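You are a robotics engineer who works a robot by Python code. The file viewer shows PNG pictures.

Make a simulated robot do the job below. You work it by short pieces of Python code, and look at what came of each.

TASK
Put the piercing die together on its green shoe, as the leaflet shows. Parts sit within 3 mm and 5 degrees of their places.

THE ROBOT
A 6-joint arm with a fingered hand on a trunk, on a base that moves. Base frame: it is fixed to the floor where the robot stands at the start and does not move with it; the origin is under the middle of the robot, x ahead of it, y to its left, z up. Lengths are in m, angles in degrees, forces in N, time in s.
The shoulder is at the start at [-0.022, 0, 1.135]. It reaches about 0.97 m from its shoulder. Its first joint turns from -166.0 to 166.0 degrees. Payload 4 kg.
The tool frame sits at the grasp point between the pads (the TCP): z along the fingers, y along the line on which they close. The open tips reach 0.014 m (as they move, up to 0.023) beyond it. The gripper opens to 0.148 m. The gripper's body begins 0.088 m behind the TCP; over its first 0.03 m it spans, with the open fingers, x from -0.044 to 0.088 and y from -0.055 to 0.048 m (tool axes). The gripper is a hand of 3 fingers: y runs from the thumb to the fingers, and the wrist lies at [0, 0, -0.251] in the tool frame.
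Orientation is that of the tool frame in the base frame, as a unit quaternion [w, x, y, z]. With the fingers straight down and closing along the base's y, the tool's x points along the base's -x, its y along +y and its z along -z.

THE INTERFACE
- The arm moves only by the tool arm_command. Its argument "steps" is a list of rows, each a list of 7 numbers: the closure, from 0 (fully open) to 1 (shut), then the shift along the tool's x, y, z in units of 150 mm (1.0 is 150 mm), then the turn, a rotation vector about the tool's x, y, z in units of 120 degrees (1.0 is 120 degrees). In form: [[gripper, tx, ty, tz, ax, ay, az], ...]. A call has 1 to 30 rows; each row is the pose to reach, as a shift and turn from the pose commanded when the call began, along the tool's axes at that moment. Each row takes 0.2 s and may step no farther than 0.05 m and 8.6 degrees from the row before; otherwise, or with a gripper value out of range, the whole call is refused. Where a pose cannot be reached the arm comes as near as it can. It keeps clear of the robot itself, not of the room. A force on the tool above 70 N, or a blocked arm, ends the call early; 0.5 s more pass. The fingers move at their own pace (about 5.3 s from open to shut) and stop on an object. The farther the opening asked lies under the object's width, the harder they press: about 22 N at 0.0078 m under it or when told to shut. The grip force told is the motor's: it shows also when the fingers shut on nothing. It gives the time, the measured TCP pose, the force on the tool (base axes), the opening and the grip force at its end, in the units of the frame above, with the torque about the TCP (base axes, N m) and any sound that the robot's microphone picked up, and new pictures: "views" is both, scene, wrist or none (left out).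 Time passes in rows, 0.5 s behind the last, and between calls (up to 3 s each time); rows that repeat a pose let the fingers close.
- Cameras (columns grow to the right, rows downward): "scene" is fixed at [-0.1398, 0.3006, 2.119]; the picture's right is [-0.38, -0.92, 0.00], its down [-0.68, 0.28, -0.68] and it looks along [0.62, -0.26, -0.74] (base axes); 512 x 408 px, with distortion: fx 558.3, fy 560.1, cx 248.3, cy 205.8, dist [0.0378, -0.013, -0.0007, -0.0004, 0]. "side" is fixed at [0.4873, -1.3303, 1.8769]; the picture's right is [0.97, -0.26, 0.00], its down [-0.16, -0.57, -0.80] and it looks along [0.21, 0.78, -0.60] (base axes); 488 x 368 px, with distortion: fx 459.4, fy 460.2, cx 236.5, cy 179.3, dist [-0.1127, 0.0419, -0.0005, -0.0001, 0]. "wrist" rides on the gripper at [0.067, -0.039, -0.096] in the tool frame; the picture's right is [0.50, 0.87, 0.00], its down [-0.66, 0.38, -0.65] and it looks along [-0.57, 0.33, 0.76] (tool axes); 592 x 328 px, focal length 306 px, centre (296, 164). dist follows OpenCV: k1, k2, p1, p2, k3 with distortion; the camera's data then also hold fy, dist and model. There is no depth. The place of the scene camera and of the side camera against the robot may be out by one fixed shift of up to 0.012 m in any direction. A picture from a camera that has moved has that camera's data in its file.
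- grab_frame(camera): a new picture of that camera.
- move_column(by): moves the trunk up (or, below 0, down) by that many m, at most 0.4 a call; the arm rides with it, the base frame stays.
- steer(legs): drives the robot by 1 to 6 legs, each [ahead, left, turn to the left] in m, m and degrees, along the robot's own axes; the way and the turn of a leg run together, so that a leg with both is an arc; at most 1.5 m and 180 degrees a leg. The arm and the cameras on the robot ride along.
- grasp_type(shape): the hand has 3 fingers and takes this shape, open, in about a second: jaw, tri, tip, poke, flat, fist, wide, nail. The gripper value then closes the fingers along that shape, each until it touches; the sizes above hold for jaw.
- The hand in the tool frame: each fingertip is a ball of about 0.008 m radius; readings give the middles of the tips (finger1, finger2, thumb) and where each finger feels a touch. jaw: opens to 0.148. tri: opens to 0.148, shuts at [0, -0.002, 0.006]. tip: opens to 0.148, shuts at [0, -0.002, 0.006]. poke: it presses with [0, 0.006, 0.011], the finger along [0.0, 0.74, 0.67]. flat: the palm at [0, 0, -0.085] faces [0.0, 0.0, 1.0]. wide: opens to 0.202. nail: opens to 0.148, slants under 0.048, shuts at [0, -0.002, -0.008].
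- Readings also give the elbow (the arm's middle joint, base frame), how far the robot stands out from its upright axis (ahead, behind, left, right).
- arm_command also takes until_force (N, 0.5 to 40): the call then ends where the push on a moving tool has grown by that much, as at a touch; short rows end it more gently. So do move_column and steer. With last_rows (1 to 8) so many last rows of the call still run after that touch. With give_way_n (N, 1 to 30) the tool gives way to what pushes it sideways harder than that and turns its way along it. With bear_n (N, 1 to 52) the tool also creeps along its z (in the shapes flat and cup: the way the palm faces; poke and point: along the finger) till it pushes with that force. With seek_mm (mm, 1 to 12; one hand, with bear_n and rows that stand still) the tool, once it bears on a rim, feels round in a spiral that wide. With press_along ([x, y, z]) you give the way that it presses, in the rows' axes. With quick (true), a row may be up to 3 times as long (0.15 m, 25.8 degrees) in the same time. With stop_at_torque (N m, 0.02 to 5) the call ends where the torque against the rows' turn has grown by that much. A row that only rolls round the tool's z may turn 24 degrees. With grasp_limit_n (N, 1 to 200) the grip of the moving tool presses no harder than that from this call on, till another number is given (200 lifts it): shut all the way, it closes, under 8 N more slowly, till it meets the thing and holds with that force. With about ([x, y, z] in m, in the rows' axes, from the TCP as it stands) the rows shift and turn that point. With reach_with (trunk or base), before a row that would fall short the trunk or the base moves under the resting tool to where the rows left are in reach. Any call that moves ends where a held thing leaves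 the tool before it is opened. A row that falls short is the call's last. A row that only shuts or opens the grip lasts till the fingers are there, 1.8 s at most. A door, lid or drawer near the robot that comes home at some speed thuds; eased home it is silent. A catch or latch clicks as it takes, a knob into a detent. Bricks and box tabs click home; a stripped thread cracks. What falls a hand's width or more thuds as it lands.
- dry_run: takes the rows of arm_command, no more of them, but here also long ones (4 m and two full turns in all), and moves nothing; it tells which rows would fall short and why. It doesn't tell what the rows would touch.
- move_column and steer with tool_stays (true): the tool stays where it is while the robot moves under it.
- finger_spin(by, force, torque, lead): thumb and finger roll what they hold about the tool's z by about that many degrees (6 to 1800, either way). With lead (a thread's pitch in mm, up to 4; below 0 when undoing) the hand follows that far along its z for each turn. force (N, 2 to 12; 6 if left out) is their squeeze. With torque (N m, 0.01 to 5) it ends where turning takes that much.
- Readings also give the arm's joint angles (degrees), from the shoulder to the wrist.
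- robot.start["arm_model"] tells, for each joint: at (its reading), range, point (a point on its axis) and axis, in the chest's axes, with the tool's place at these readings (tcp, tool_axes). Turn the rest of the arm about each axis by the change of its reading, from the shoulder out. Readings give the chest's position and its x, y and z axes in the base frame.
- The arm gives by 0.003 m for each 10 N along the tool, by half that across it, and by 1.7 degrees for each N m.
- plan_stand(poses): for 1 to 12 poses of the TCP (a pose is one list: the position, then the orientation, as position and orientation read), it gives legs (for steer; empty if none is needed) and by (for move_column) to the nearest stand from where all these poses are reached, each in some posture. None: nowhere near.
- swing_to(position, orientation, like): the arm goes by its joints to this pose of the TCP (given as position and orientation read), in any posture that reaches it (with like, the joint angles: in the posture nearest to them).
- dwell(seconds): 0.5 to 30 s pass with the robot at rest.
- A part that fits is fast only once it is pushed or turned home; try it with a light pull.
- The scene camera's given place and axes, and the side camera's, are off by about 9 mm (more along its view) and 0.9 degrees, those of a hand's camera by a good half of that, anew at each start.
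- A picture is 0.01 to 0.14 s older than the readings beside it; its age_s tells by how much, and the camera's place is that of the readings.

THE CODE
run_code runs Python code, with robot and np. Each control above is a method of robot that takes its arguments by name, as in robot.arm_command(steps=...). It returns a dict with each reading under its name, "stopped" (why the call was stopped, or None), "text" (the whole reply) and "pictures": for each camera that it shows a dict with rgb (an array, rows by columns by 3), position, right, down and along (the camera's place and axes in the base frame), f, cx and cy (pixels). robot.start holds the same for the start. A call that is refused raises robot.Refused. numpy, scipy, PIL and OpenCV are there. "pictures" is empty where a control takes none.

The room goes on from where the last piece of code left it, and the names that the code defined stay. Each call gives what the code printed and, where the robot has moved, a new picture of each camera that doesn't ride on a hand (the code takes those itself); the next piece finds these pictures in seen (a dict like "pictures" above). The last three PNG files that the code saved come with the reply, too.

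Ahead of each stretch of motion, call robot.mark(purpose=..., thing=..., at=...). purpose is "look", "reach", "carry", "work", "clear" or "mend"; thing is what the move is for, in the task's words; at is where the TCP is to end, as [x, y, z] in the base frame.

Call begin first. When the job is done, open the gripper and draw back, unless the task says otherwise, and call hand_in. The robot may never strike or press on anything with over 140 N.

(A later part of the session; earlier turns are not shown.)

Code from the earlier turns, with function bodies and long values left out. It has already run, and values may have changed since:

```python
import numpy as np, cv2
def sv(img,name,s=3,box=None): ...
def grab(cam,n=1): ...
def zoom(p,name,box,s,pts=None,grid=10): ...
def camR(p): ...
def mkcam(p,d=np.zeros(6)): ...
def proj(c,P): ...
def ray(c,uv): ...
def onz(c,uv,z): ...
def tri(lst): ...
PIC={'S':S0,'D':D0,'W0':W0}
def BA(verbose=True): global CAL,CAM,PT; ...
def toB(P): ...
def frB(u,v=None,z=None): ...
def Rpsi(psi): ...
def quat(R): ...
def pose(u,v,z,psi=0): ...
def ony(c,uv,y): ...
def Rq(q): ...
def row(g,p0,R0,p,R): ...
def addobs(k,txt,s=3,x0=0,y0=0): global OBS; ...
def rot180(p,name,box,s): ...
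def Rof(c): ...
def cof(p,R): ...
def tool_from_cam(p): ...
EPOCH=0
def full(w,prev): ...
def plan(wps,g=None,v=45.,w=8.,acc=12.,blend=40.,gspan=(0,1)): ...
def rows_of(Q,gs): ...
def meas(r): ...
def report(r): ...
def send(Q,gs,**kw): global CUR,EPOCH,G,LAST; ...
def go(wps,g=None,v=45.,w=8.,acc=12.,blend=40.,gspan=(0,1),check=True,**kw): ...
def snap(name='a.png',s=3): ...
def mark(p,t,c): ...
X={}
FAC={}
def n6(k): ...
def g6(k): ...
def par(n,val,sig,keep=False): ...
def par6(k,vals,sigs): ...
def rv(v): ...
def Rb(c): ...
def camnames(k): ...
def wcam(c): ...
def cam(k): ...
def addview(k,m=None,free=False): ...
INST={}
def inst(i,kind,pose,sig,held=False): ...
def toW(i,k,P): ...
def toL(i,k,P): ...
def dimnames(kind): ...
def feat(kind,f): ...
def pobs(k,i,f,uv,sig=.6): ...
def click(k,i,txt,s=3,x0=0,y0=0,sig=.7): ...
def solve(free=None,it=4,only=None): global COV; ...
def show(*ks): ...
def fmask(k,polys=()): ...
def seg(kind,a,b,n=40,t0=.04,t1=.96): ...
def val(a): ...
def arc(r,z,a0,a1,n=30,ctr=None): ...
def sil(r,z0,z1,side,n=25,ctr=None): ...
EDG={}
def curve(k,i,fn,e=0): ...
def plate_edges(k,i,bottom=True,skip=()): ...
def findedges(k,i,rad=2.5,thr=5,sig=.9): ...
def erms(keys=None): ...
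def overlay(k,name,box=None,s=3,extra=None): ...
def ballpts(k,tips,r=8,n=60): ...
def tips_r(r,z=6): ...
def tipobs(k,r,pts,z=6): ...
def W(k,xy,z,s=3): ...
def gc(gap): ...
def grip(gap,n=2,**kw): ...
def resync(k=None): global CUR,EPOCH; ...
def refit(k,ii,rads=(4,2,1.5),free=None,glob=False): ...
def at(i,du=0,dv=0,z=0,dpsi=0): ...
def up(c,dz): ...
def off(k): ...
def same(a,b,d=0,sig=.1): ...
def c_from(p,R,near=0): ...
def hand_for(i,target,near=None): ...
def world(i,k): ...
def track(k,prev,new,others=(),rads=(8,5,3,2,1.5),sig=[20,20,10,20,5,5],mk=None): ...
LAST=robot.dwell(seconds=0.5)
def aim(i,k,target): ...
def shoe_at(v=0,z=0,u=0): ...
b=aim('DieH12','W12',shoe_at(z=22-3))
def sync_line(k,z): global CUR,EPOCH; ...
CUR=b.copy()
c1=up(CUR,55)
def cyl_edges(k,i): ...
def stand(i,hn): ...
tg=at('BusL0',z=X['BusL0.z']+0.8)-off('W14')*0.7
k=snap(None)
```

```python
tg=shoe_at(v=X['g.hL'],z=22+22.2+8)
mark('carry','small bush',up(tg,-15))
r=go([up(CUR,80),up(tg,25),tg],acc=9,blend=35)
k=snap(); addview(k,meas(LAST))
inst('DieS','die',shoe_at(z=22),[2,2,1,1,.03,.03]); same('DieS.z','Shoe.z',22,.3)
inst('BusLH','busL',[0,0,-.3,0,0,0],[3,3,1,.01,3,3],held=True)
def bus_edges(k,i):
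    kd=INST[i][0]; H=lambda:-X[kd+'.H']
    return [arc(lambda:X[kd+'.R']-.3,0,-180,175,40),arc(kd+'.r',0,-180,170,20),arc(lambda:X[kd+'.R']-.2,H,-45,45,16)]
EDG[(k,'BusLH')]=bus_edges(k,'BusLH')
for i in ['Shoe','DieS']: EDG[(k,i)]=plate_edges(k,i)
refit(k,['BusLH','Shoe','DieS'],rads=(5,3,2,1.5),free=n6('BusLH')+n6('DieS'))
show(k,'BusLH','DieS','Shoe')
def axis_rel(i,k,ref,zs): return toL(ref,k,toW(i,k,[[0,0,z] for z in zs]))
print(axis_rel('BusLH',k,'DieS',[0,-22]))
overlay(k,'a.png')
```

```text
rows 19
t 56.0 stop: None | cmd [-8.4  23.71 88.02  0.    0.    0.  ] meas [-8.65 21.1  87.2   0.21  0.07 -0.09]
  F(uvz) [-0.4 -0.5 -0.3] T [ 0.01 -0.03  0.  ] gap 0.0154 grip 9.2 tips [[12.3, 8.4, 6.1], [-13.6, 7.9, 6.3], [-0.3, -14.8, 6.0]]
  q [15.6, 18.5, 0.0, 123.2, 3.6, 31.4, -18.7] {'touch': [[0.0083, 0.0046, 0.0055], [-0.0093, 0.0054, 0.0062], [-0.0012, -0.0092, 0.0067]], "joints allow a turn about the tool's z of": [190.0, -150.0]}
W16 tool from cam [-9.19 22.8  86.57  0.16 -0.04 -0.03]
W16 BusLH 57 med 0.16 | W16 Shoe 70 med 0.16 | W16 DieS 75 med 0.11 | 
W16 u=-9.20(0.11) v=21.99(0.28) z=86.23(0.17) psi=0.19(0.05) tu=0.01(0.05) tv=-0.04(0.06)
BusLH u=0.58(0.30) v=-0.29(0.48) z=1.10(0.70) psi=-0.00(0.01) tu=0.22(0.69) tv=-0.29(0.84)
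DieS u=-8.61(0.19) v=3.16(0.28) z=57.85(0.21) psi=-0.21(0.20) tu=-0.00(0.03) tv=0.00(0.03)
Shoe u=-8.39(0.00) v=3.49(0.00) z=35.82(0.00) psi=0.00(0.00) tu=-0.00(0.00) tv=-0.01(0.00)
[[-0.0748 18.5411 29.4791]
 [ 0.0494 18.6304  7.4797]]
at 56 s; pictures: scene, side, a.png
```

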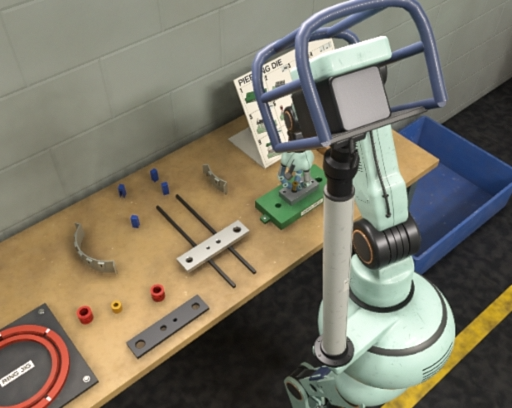

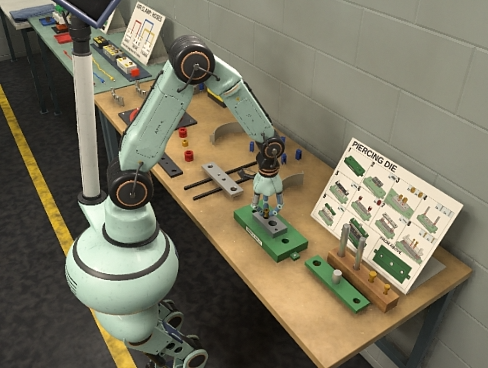

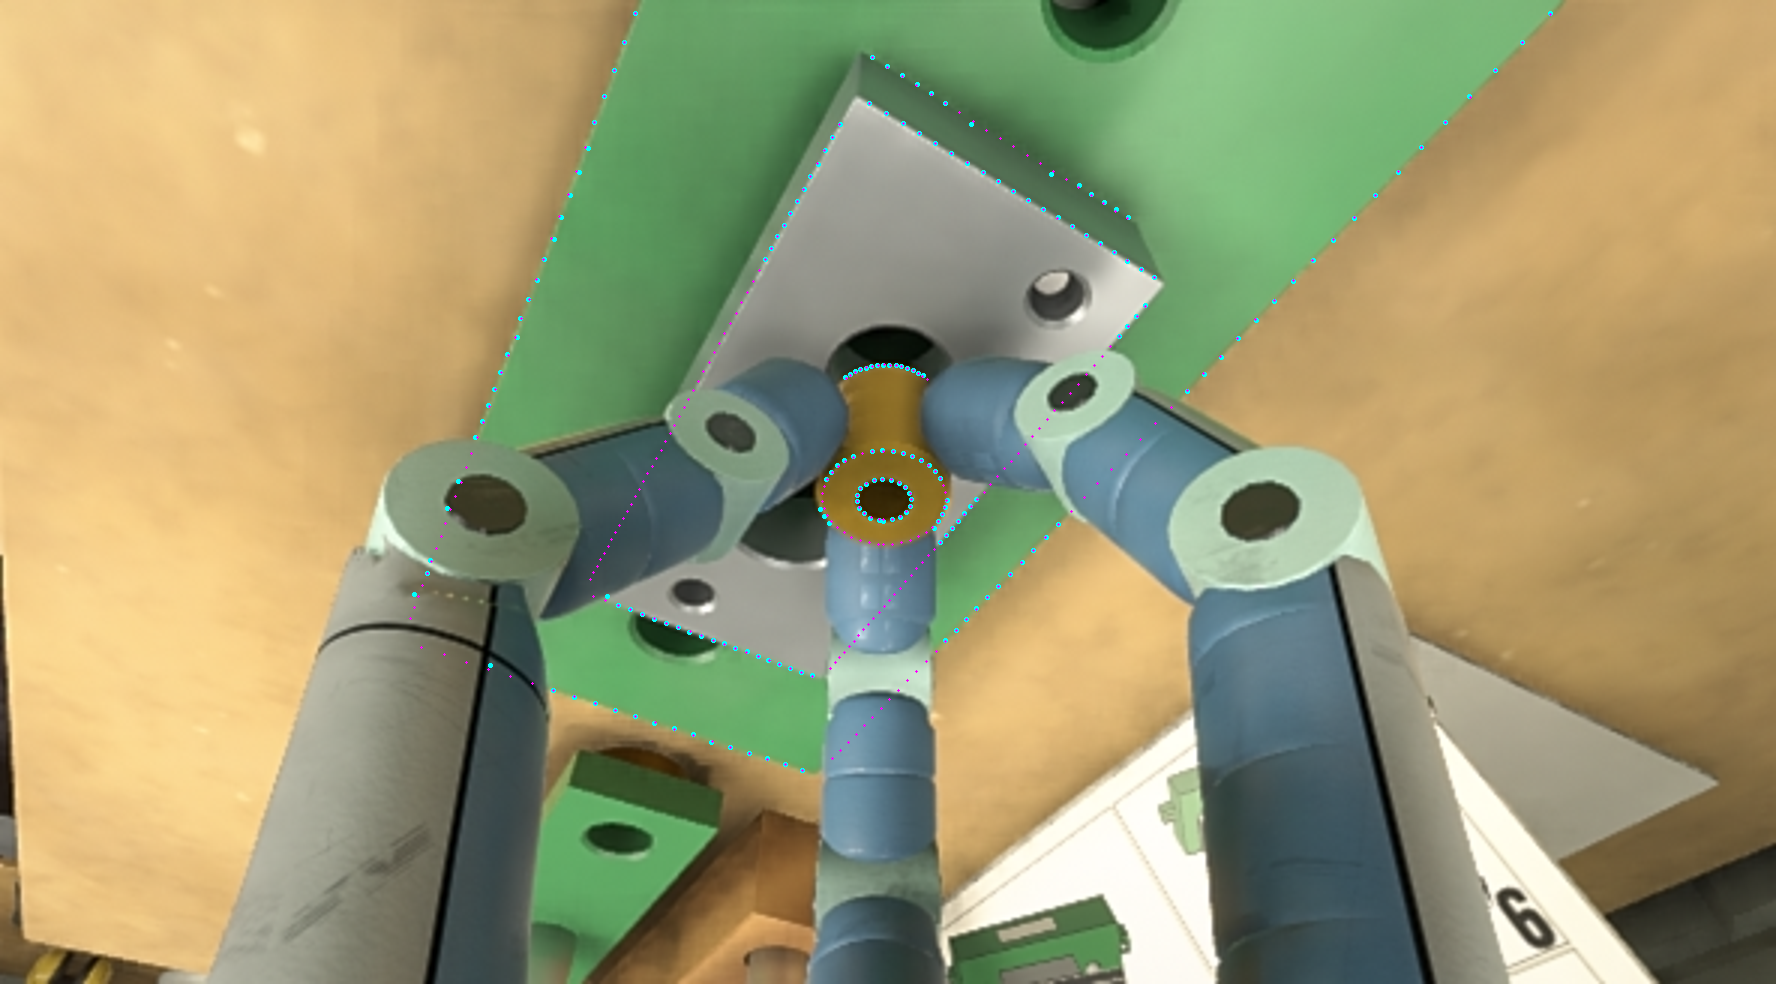

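```python
d=np.array([0.0,1.5,0,0,0,0])
r=go([up(CUR+d,-4.5),up(CUR+d,-13.3)],v=3,acc=2,blend=1.5,until_force=4)
if not r['stopped']:
    mark('clear','small bush',up(CUR,30))
    grip(28,n=1)
k=snap(); addview(k,meas(LAST),free=True)
```

```text
rows 6
!! STOPPED: CUR needs a resync
t 57.9 stop: stopped in row 6: the force on the tool changed by as much as was asked; the commanded pose now lies on the row's line, as far along as the tool got | cmd [-8.4  25.21 74.72  0.    0.    0.  ] meas [-9.8  23.45 74.5   0.21 -0.02 -0.16]
  F(uvz) [ 0.8 -0.2  1.1] T [-0.02  0.02 -0.02] gap 0.0155 grip 9.0 tips [[12.3, 8.4, 6.1], [-13.6, 7.9, 6.3], [-0.3, -14.8, 6.0]]
  q [15.3, 20.1, 0.0, 123.5, 3.7, 29.6, -18.5] {'touch': [[0.0093, 0.0049, 0.0062], [-0.0089, 0.0048, 0.0059], [-0.0008, -0.0101, 0.0071]], "joints allow a turn about the tool's z of": [190.0, -150.0], 'stopped in row 6': "the force on the tool changed by as much as was asked; the commanded pose now lies on the row's line, as far along as the tool got"}
W17 tool from cam [-9.48 24.95 73.58  0.17 -0.01 -0.09]
at 58 s; pictures: scene, side, a.png
```

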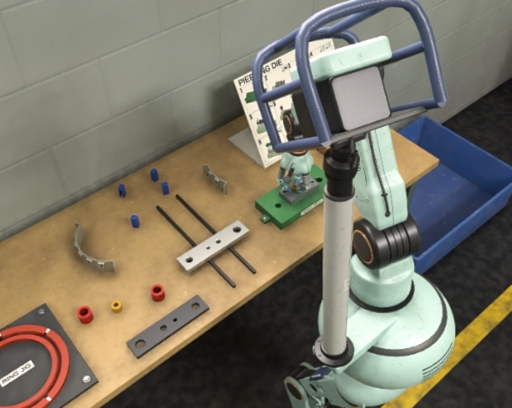

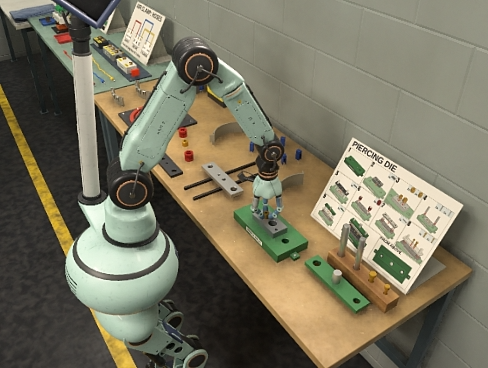

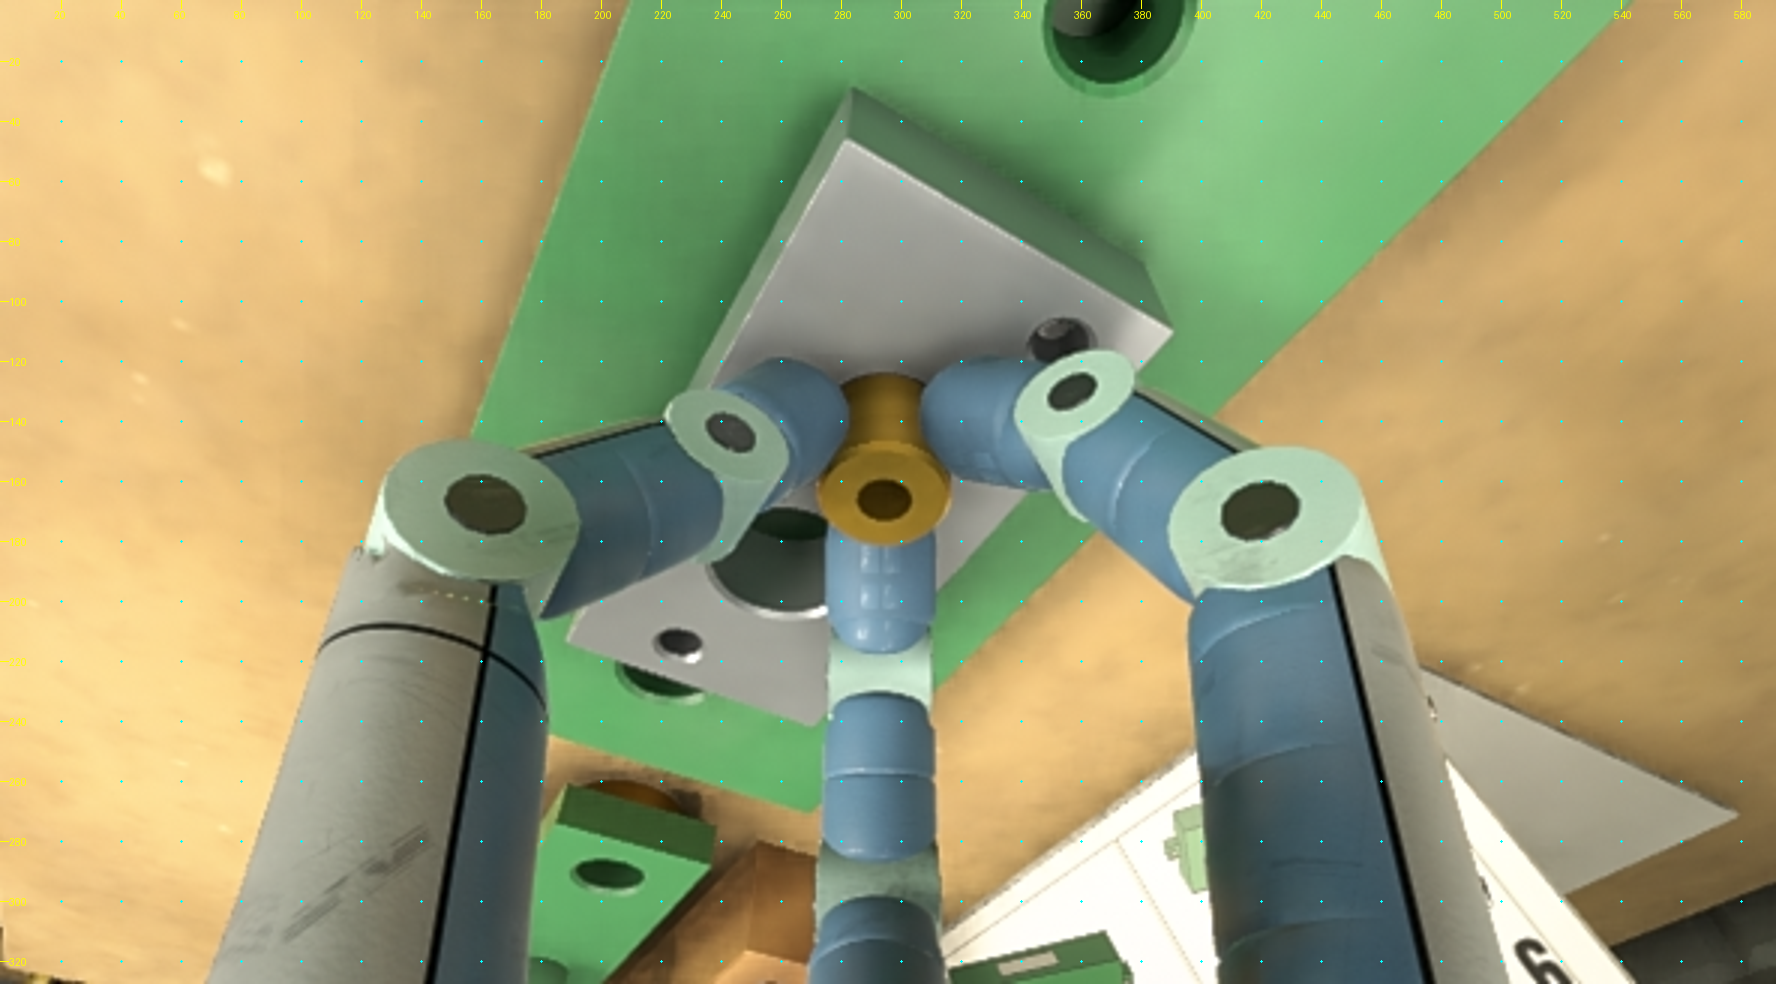

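```python
def locate(k,ii,rads=(4,2,1.5)):
    for i in ii:
        if (k,i) not in EDG: EDG[(k,i)]=plate_edges(k,i)
    refit(k,ii,rads=rads); show(k)
locate('W17',['Shoe','DieS'])
sync_line('W17',X['W17.z']+0.5)
mark('clear','small bush',up(CUR,30))
grip(32,n=1)
k=snap(); addview(k,meas(LAST),free=True)
```

```text
W17 Shoe 74 med 0.25 | W17 DieS 83 med 0.12 | 
W17 u=-9.17(0.08) v=23.73(0.09) z=74.12(0.14) psi=0.19(0.05) tu=-0.02(0.05) tv=-0.11(0.06)
t 59.2 stop: None | cmd [-8.4  25.21 74.62  0.    0.    0.  ] meas [-9.9  23.48 74.6   0.21 -0.02 -0.16]
  F(uvz) [-0.7  0.3  0.1] T [-0.01  0.01 -0.02] gap 0.0336 grip 0.1 tips [[21.5, 12.4, 5.4], [-21.8, 12.5, 5.9], [0.2, -25.1, 6.4]]
  q [15.3, 20.0, 0.0, 123.6, 3.7, 29.5, -18.5] {'mean force': [-0.1, 0.0, 0.89], 'touch': [None, None, [-0.0045, -0.0269, 0.015]], "joints allow a turn about the tool's z of": [190.0, -150.0]}
W18 tool from cam [-9.66 25.01 73.68  0.15 -0.01 -0.11]
at 59 s; pictures: scene, side, a.png
```

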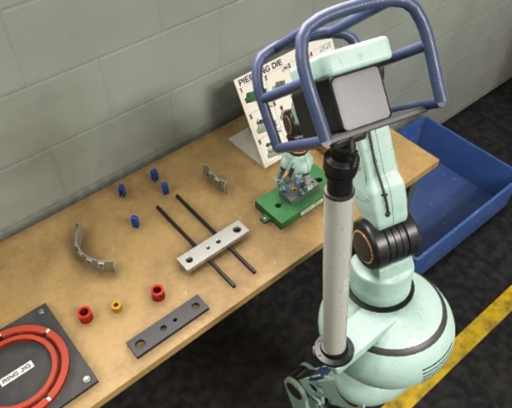

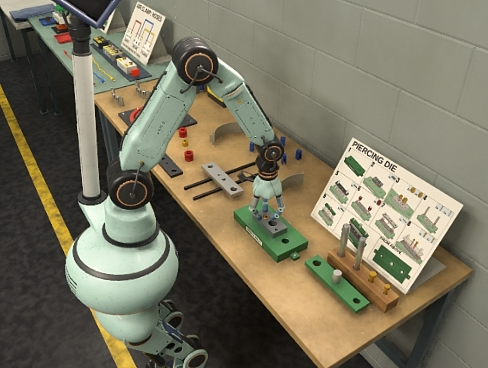

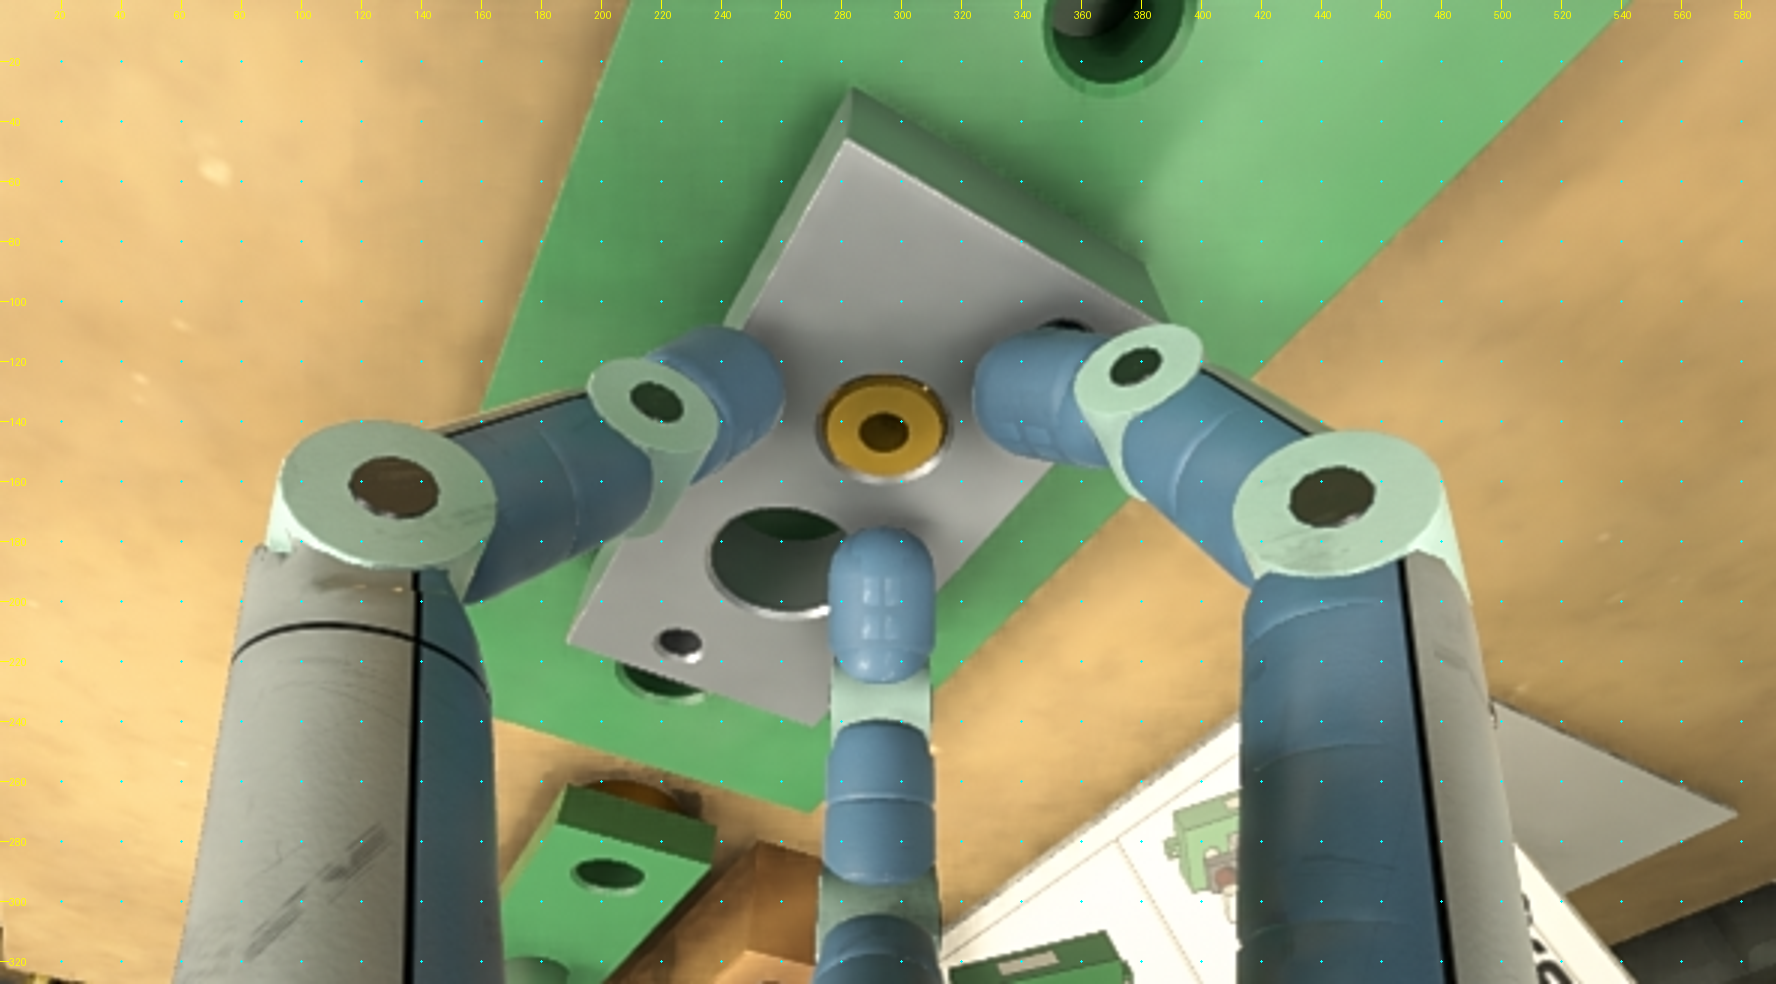

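```python
OFF=np.array([-.6,-1.7,-.6,0,0,0])
tg=at('BusR0',z=X['BusR0.z']+2.0)-OFF
mark('reach','large bush',tg)
go([up(CUR,40),up(tg,85),up(tg,22)],g=gc(42),gspan=(.15,.5),blend=35,acc=10)
k=snap(); addview(k,meas(LAST))
def cyl_edges(k,i):
    kd=INST[i][0]; H=lambda:-X[kd+'.H']; ch=1 if kd[:3]=='bus' else 0
    return [arc(lambda:X[kd+'.R']-ch*.3,0,-180,175,40),arc(kd+'.r',0,-180,170,20),arc(lambda:X[kd+'.R']-ch*.2,H,-70,70,12),sil(kd+'.R',-1,lambda:H()+2,1,10),sil(kd+'.R',-1,lambda:H()+2,-1,10)]
for i in ['BusR0','SprA0']: EDG[(k,i)]=cyl_edges(k,i)
for i in ['Hol0','Str0']: EDG[(k,i)]=plate_edges(k,i)
refit(k,['BusR0','SprA0','Hol0','Str0'],rads=(5,3,2,1.5),free=n6('BusR0')+['busR.R','busR.r'])
show(k,'BusR0','busR'); overlay(k,'a.png')
```

```text
rows 20
t 63.5 stop: None | cmd [  9.16 637.44  51.24   0.     0.     0.  ] meas [ 10.88 635.4   51.     0.21  -0.02  -0.16]
  F(uvz) [ 0.8 -0.8 -0.2] T [ 0.03 -0.01 -0.01] gap 0.0412 grip 0.1 tips [[24.9, 15.9, 6.2], [-25.4, 14.8, 5.9], [1.1, -28.9, 6.6]]
  q [-51.3, 54.3, 0.0, 63.2, -6.6, 58.3, 54.4] {"joints allow a turn about the tool's z of": [110.0, -220.0]}
W19 tool from cam [  8.05 637.2   51.35   0.2    0.    -0.07]
W19 BusR0 91 med 0.17 | W19 SprA0 58 med 0.26 | W19 Hol0 42 med 0.21 | W19 Str0 100 med 0.11 | 
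W19 u=8.32(0.11) v=636.15(0.26) z=51.51(0.20) psi=0.16(0.04) tu=-0.05(0.05) tv=-0.10(0.05)
BusR0 u=9.01(0.18) v=636.31(0.24) z=26.63(0.19) psi=-0.00(0.01) tu=0.00(0.03) tv=0.00(0.03)
busR R=13.08(0.08) H=21.93(0.00) r=6.46(0.12)
at 64 s; pictures: scene, side, a.png
```

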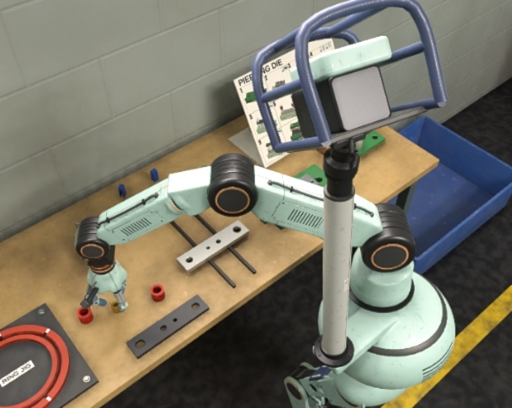

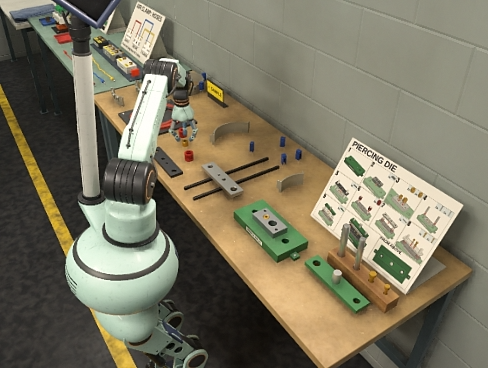

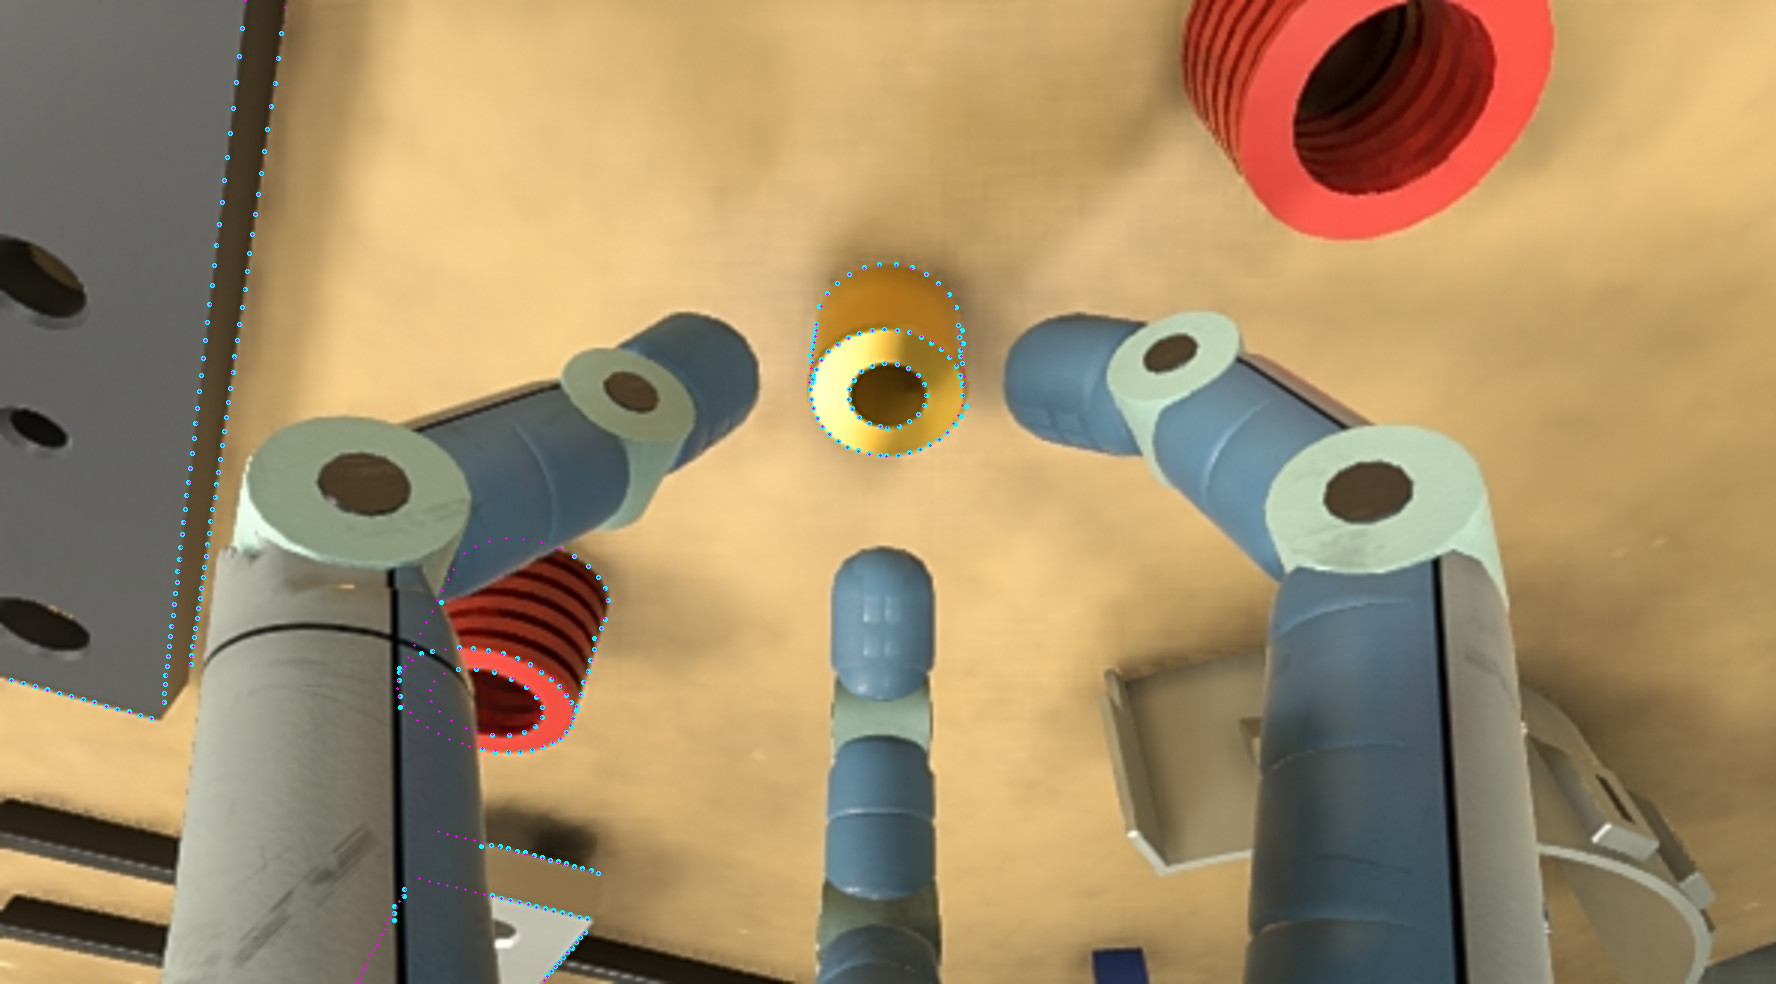

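```python
k='W19'
for n,a,s in [('sprB.R',17.7,2),('sprB.H',31.5,.5),('sprB.r',11.4,2)]: par(n,a,s)
INST['SprB0']=('sprB',False); EDG[(k,'SprB0')]=cyl_edges(k,'SprB0')
refit(k,['SprB0'],rads=(5,3,2,1.5),free=n6('SprB0')+['sprB.R','sprB.r']); show('SprB0','sprB','spr')
tg=at('BusR0',z=X['BusR0.z']+2.0)-off(k); print(tg)
go([up(tg,13),tg],v=10,acc=4,blend=5,g=gc(36))
r=grip(0,n=1,grasp_limit_n=9)
if r['grasp_force']>6 and r['finger_gap']>.02:
    tg=shoe_at(v=X['g.hR'],z=22+24+8)-OFF
    mark('carry','large bush',up(tg,-15))
    r=go([up(CUR,80),up(tg,25),tg],acc=9,blend=35)
k=snap(); addview(k,meas(LAST))
inst('BusRH','busR',[0,0,-1.5,0,0,0],[1,1,1,.01,3,3],held=True)
EDG[(k,'BusRH')]=bus_edges(k,'BusRH')
for i in ['Shoe','DieS']: EDG[(k,i)]=plate_edges(k,i)
refit(k,['BusRH','Shoe','DieS'],rads=(5,3,2,1.5),free=n6('BusRH'))
show(k,'BusRH')
print(axis_rel('BusRH',k,'DieS',[0,-22]))
overlay(k,'a.png')
```

```text
W19 SprB0 59 med 0.17 | 
SprB0 u=37.19(0.19) v=711.36(0.13) z=36.19(0.20) psi=-0.00(0.01) tu=0.00(0.03) tv=-0.00(0.03)
sprB R=17.97(0.08) H=31.50(0.00) r=11.64(0.09)
spr R=17.73(0.00) H=31.48(0.00) r=11.39(0.00)
[  9.8461 637.6114  28.3759  -0.1587   0.       0.    ]
rows 5
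t 64.9 stop: None | cmd [  9.85 637.61  28.38  -0.16   0.     0.  ] meas [ 10.34 637.03  29.    -0.21  -0.09  -0.07]
  F(uvz) [ 0.5 -0.1  0. ] T [-0.01  0.01  0.02] gap 0.0338 grip 0.0 tips [[21.7, 12.6, 5.9], [-21.4, 11.9, 6.4], [-0.1, -25.3, 6.0]]
  q [-51.0, 56.4, 0.0, 63.0, -6.7, 56.4, 54.9] {"joints allow a turn about the tool's z of": [110.0, -220.0]}
t 65.9 stop: None | cmd [  9.85 637.61  28.38  -0.16   0.     0.  ] meas [ 10.46 637.1   28.7   -0.21  -0.09  -0.07]
  F(uvz) [-0.5 -0.8  0.3] T [-0.02 -0.   -0.01] gap 0.0225 grip 9.0 tips [[16.2, 9.9, 6.1], [-15.6, 9.5, 6.1], [0.5, -19.0, 5.5]]
  q [-51.0, 56.4, 0.0, 63.0, -6.7, 56.4, 54.9] {'mean force': [-0.03, 0.14, 0.14], 'touch': [[0.0116, 0.0066, 0.0053], [-0.0121, 0.0063, 0.0054], [-0.0001, -0.0129, 0.0056]], "joints allow a turn about the tool's z of": [110.0, -220.0]}
rows 21
t 70.6 stop: None | cmd [ -7.8  -10.56  90.42   0.     0.     0.  ] meas [ -6.19 -10.86  90.1   -0.21   0.     0.  ]
  F(uvz) [-0.   0.6 -1.1] T [ 0.01 -0.   -0.01] gap 0.0228 grip 9.1 tips [[16.4, 9.9, 4.3], [-15.6, 9.5, 6.1], [0.5, -19.0, 5.5]]
  q [19.9, 19.4, 0.0, 120.9, 4.4, 33.1, -23.1] {'touch': [[0.0121, 0.0077, 0.0048], [-0.0125, 0.0058, 0.0059], [0.0004, -0.0134, 0.0063]], "joints allow a turn about the tool's z of": [190.0, -150.0]}
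W20 tool from cam [-6.93 -9.3  90.48 -0.35  0.   -0.12]
W20 BusRH 62 med 0.18 | W20 Shoe 65 med 0.23 | W20 DieS 63 med 0.16 | 
W20 u=-7.01(0.07) v=-10.12(0.12) z=89.93(0.15) psi=-0.24(0.05) tu=0.03(0.05) tv=-0.06(0.05)
BusRH u=0.40(0.19) v=0.09(0.33) z=-1.29(0.48) psi=-0.00(0.01) tu=0.94(0.65) tv=-0.24(0.78)
[[  2.048  -13.1958  30.791 ]
 [  2.164  -12.8247   8.7945]]
at 71 s; pictures: scene, side, a.png
```

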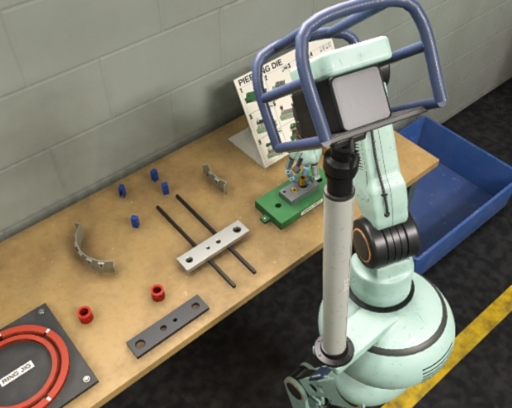

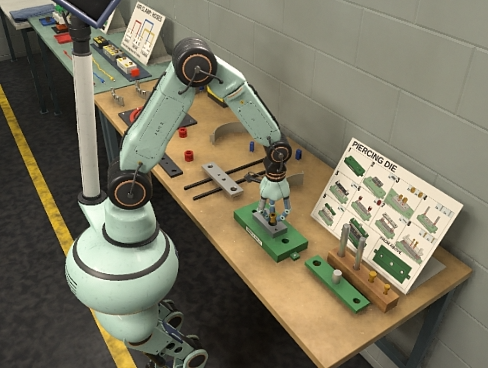

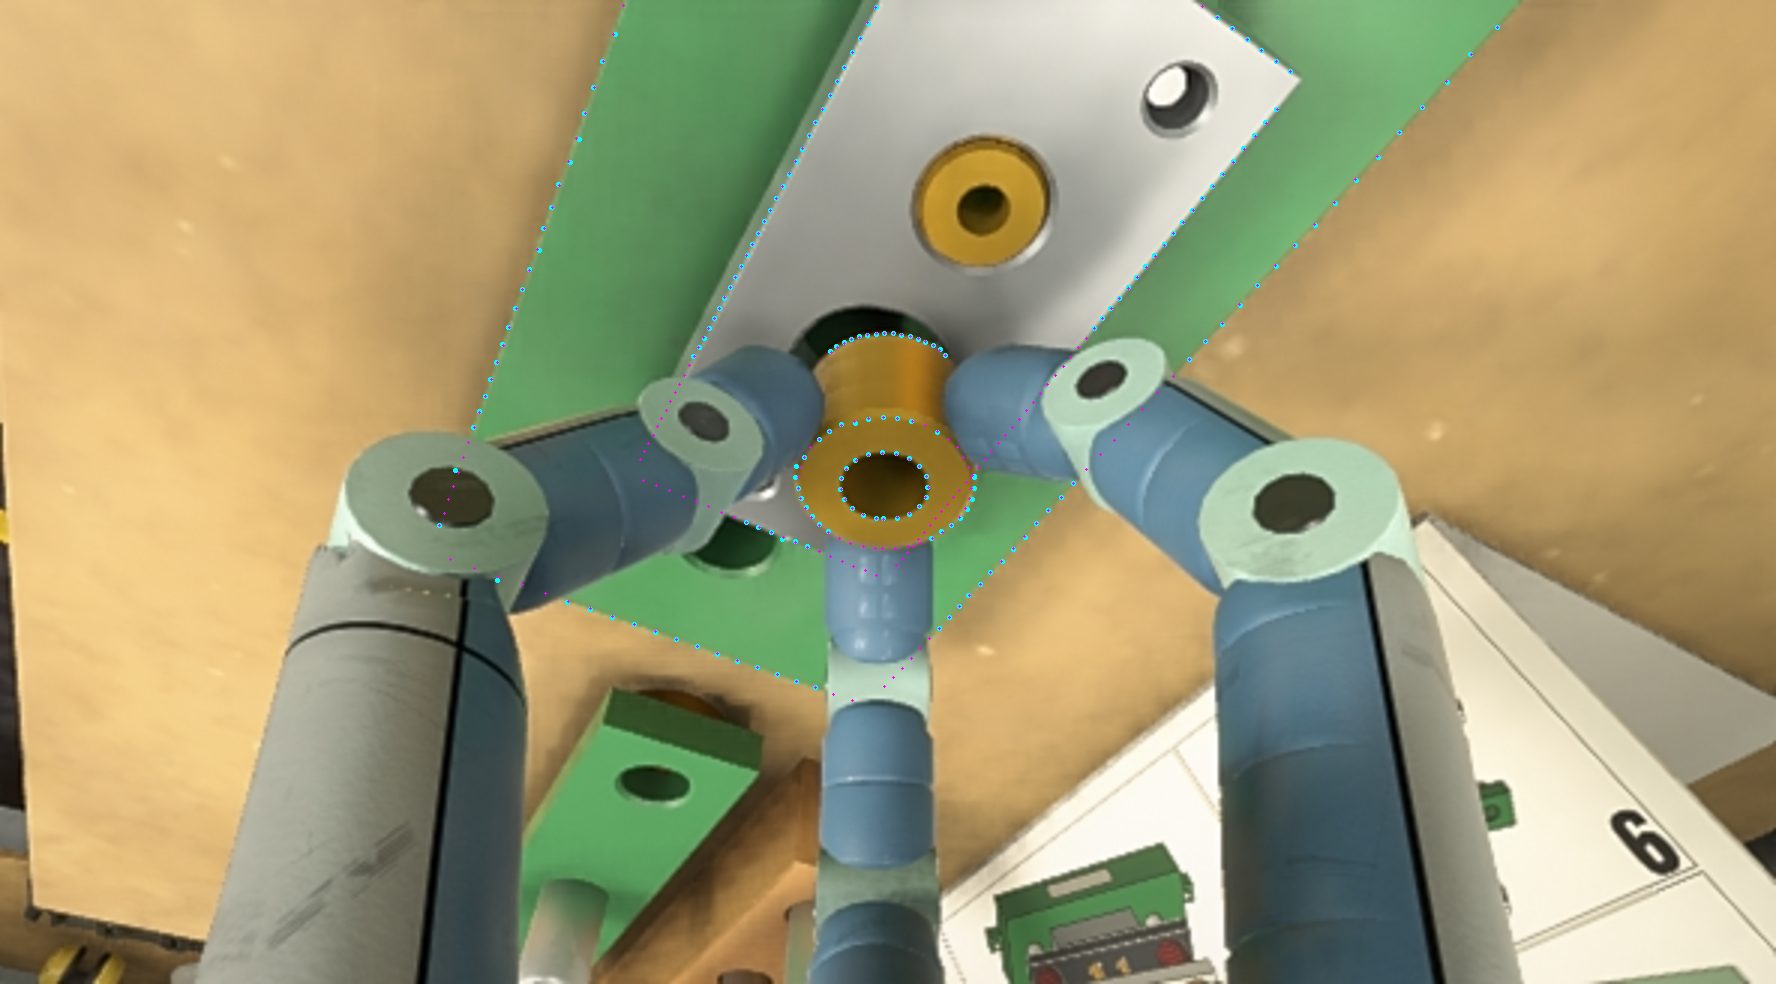

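```python
d=np.array([-2.05,-2.75,0,0,0,0])
r=go([up(CUR+d,-5.5),up(CUR+d,-15.0)],v=3,acc=2,blend=1.5,until_force=4)
if not r['stopped']:
    mark('clear','large bush',up(CUR,30))
    grip(36,n=1)
k=snap(); addview(k,meas(LAST),free=True); locate(k,['Shoe','DieS'])
```

```text
rows 7
t 72.5 stop: None | cmd [ -9.85 -13.31  75.42   0.     0.     0.  ] meas [ -9.34 -14.28  76.2   -0.21   0.     0.  ]
  F(uvz) [ 0.7  1.9 -1.1] T [0.02 0.   0.  ] gap 0.0227 grip 8.9 tips [[16.4, 9.9, 4.3], [-15.6, 8.1, 4.7], [0.5, -19.0, 5.5]]
  q [20.5, 21.2, 0.0, 121.3, 4.9, 30.9, -24.2] {'touch': [[0.013, 0.0062, 0.0052], [-0.0109, 0.0059, 0.0049], [0.001, -0.0134, 0.0059]], "joints allow a turn about the tool's z of": [190.0, -140.0]}
t 73.4 stop: None | cmd [ -9.85 -13.31  75.42   0.     0.     0.  ] meas [ -9.37 -14.37  76.2   -0.21  -0.09  -0.07]
  F(uvz) [ 0.4 -0.2  0.3] T [-0.01 -0.02 -0.03] gap 0.0352 grip 0.0 tips [[22.6, 12.9, 5.9], [-22.3, 12.9, 6.3], [0.4, -26.2, 6.0]]
  q [20.4, 21.2, 0.0, 121.4, 4.8, 30.8, -24.0] {'mean force': [0.12, 0.29, -0.08], "joints allow a turn about the tool's z of": [190.0, -140.0]}
W21 tool from cam [ -9.46 -13.01  75.82  -0.27  -0.04  -0.11]
W21 Shoe 66 med 0.16 | W21 DieS 65 med 0.13 | 
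W21 u=-9.27(0.08) v=-13.97(0.10) z=75.42(0.13) psi=-0.25(0.05) tu=-0.04(0.05) tv=-0.09(0.06)
at 73 s; pictures: scene, side, a.png
```

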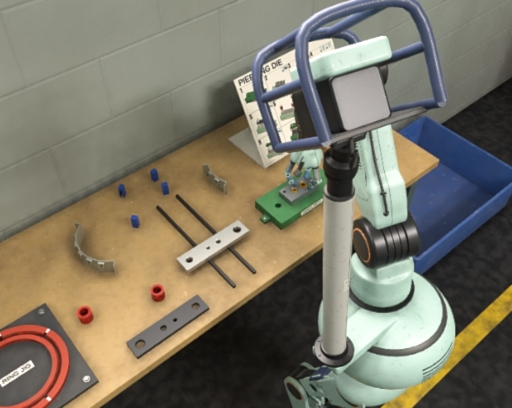

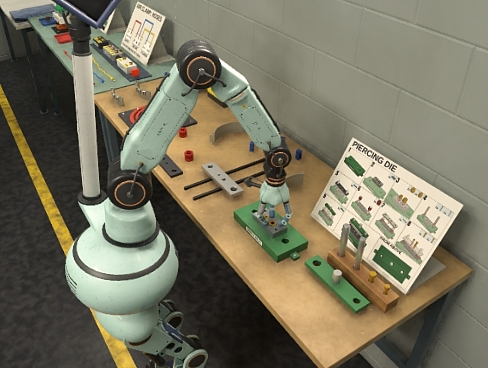

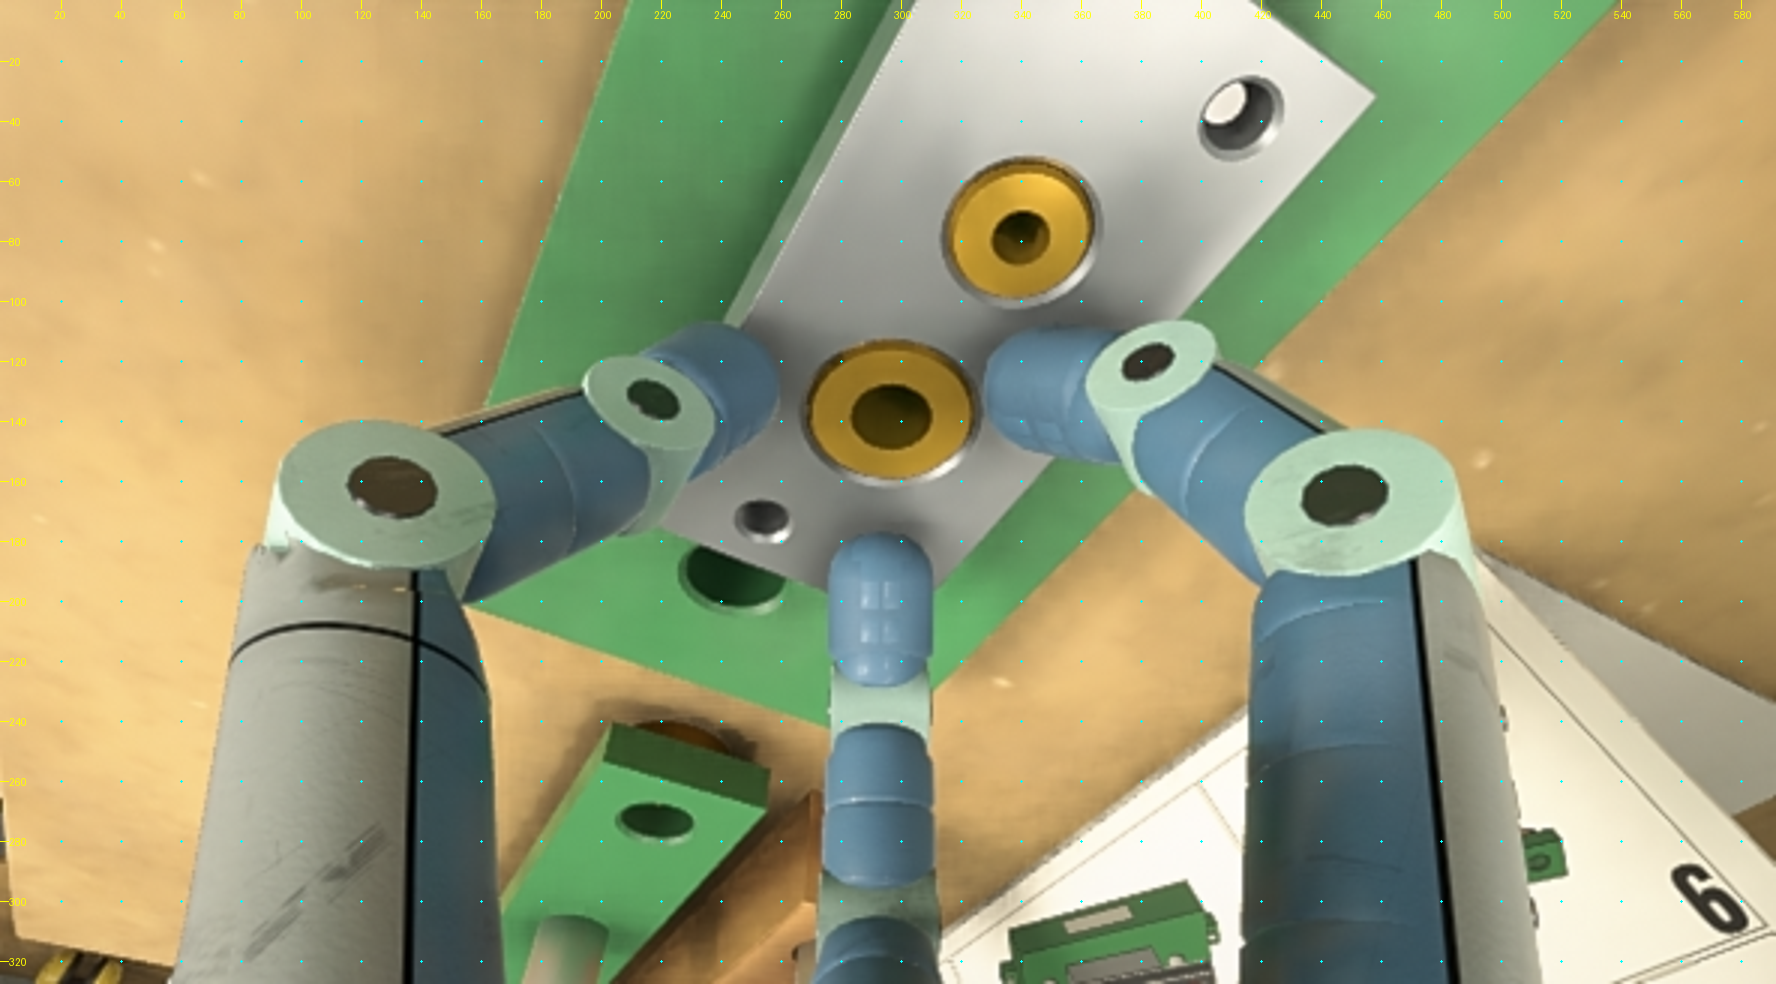

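```python
solve(it=2)
tg=at('PilR0',z=X['PilR0.z']-15)
mark('reach','thick guide pillar',tg)
go([up(CUR,70),(70,-175,215),up(tg,70),up(tg,42)],g=gc(40),gspan=(.15,.5),blend=50,acc=10)
k=snap(); addview(k,meas(LAST))
```

```text
rows 12
t 76.3 stop: None | cmd [  92.67 -227.15  184.14    0.      0.      0.  ] meas [  92.43 -227.61  186.1    -0.21    0.      0.  ]
  F(uvz) [0.4 0.2 0.7] T [-0.   -0.01  0.  ] gap 0.0387 grip 0.1 tips [[23.9, 13.8, 5.9], [-24.5, 14.5, 6.4], [-0.2, -28.4, 6.4]]
  q [37.0, 36.2, 0.0, 72.4, 4.7, 65.7, -38.4] {"joints allow a turn about the tool's z of": [210.0, -130.0]}
W22 tool from cam [  93.5  -226.29  185.47   -0.23   -0.04   -0.04]
at 76 s; pictures: scene, side, a.png
```

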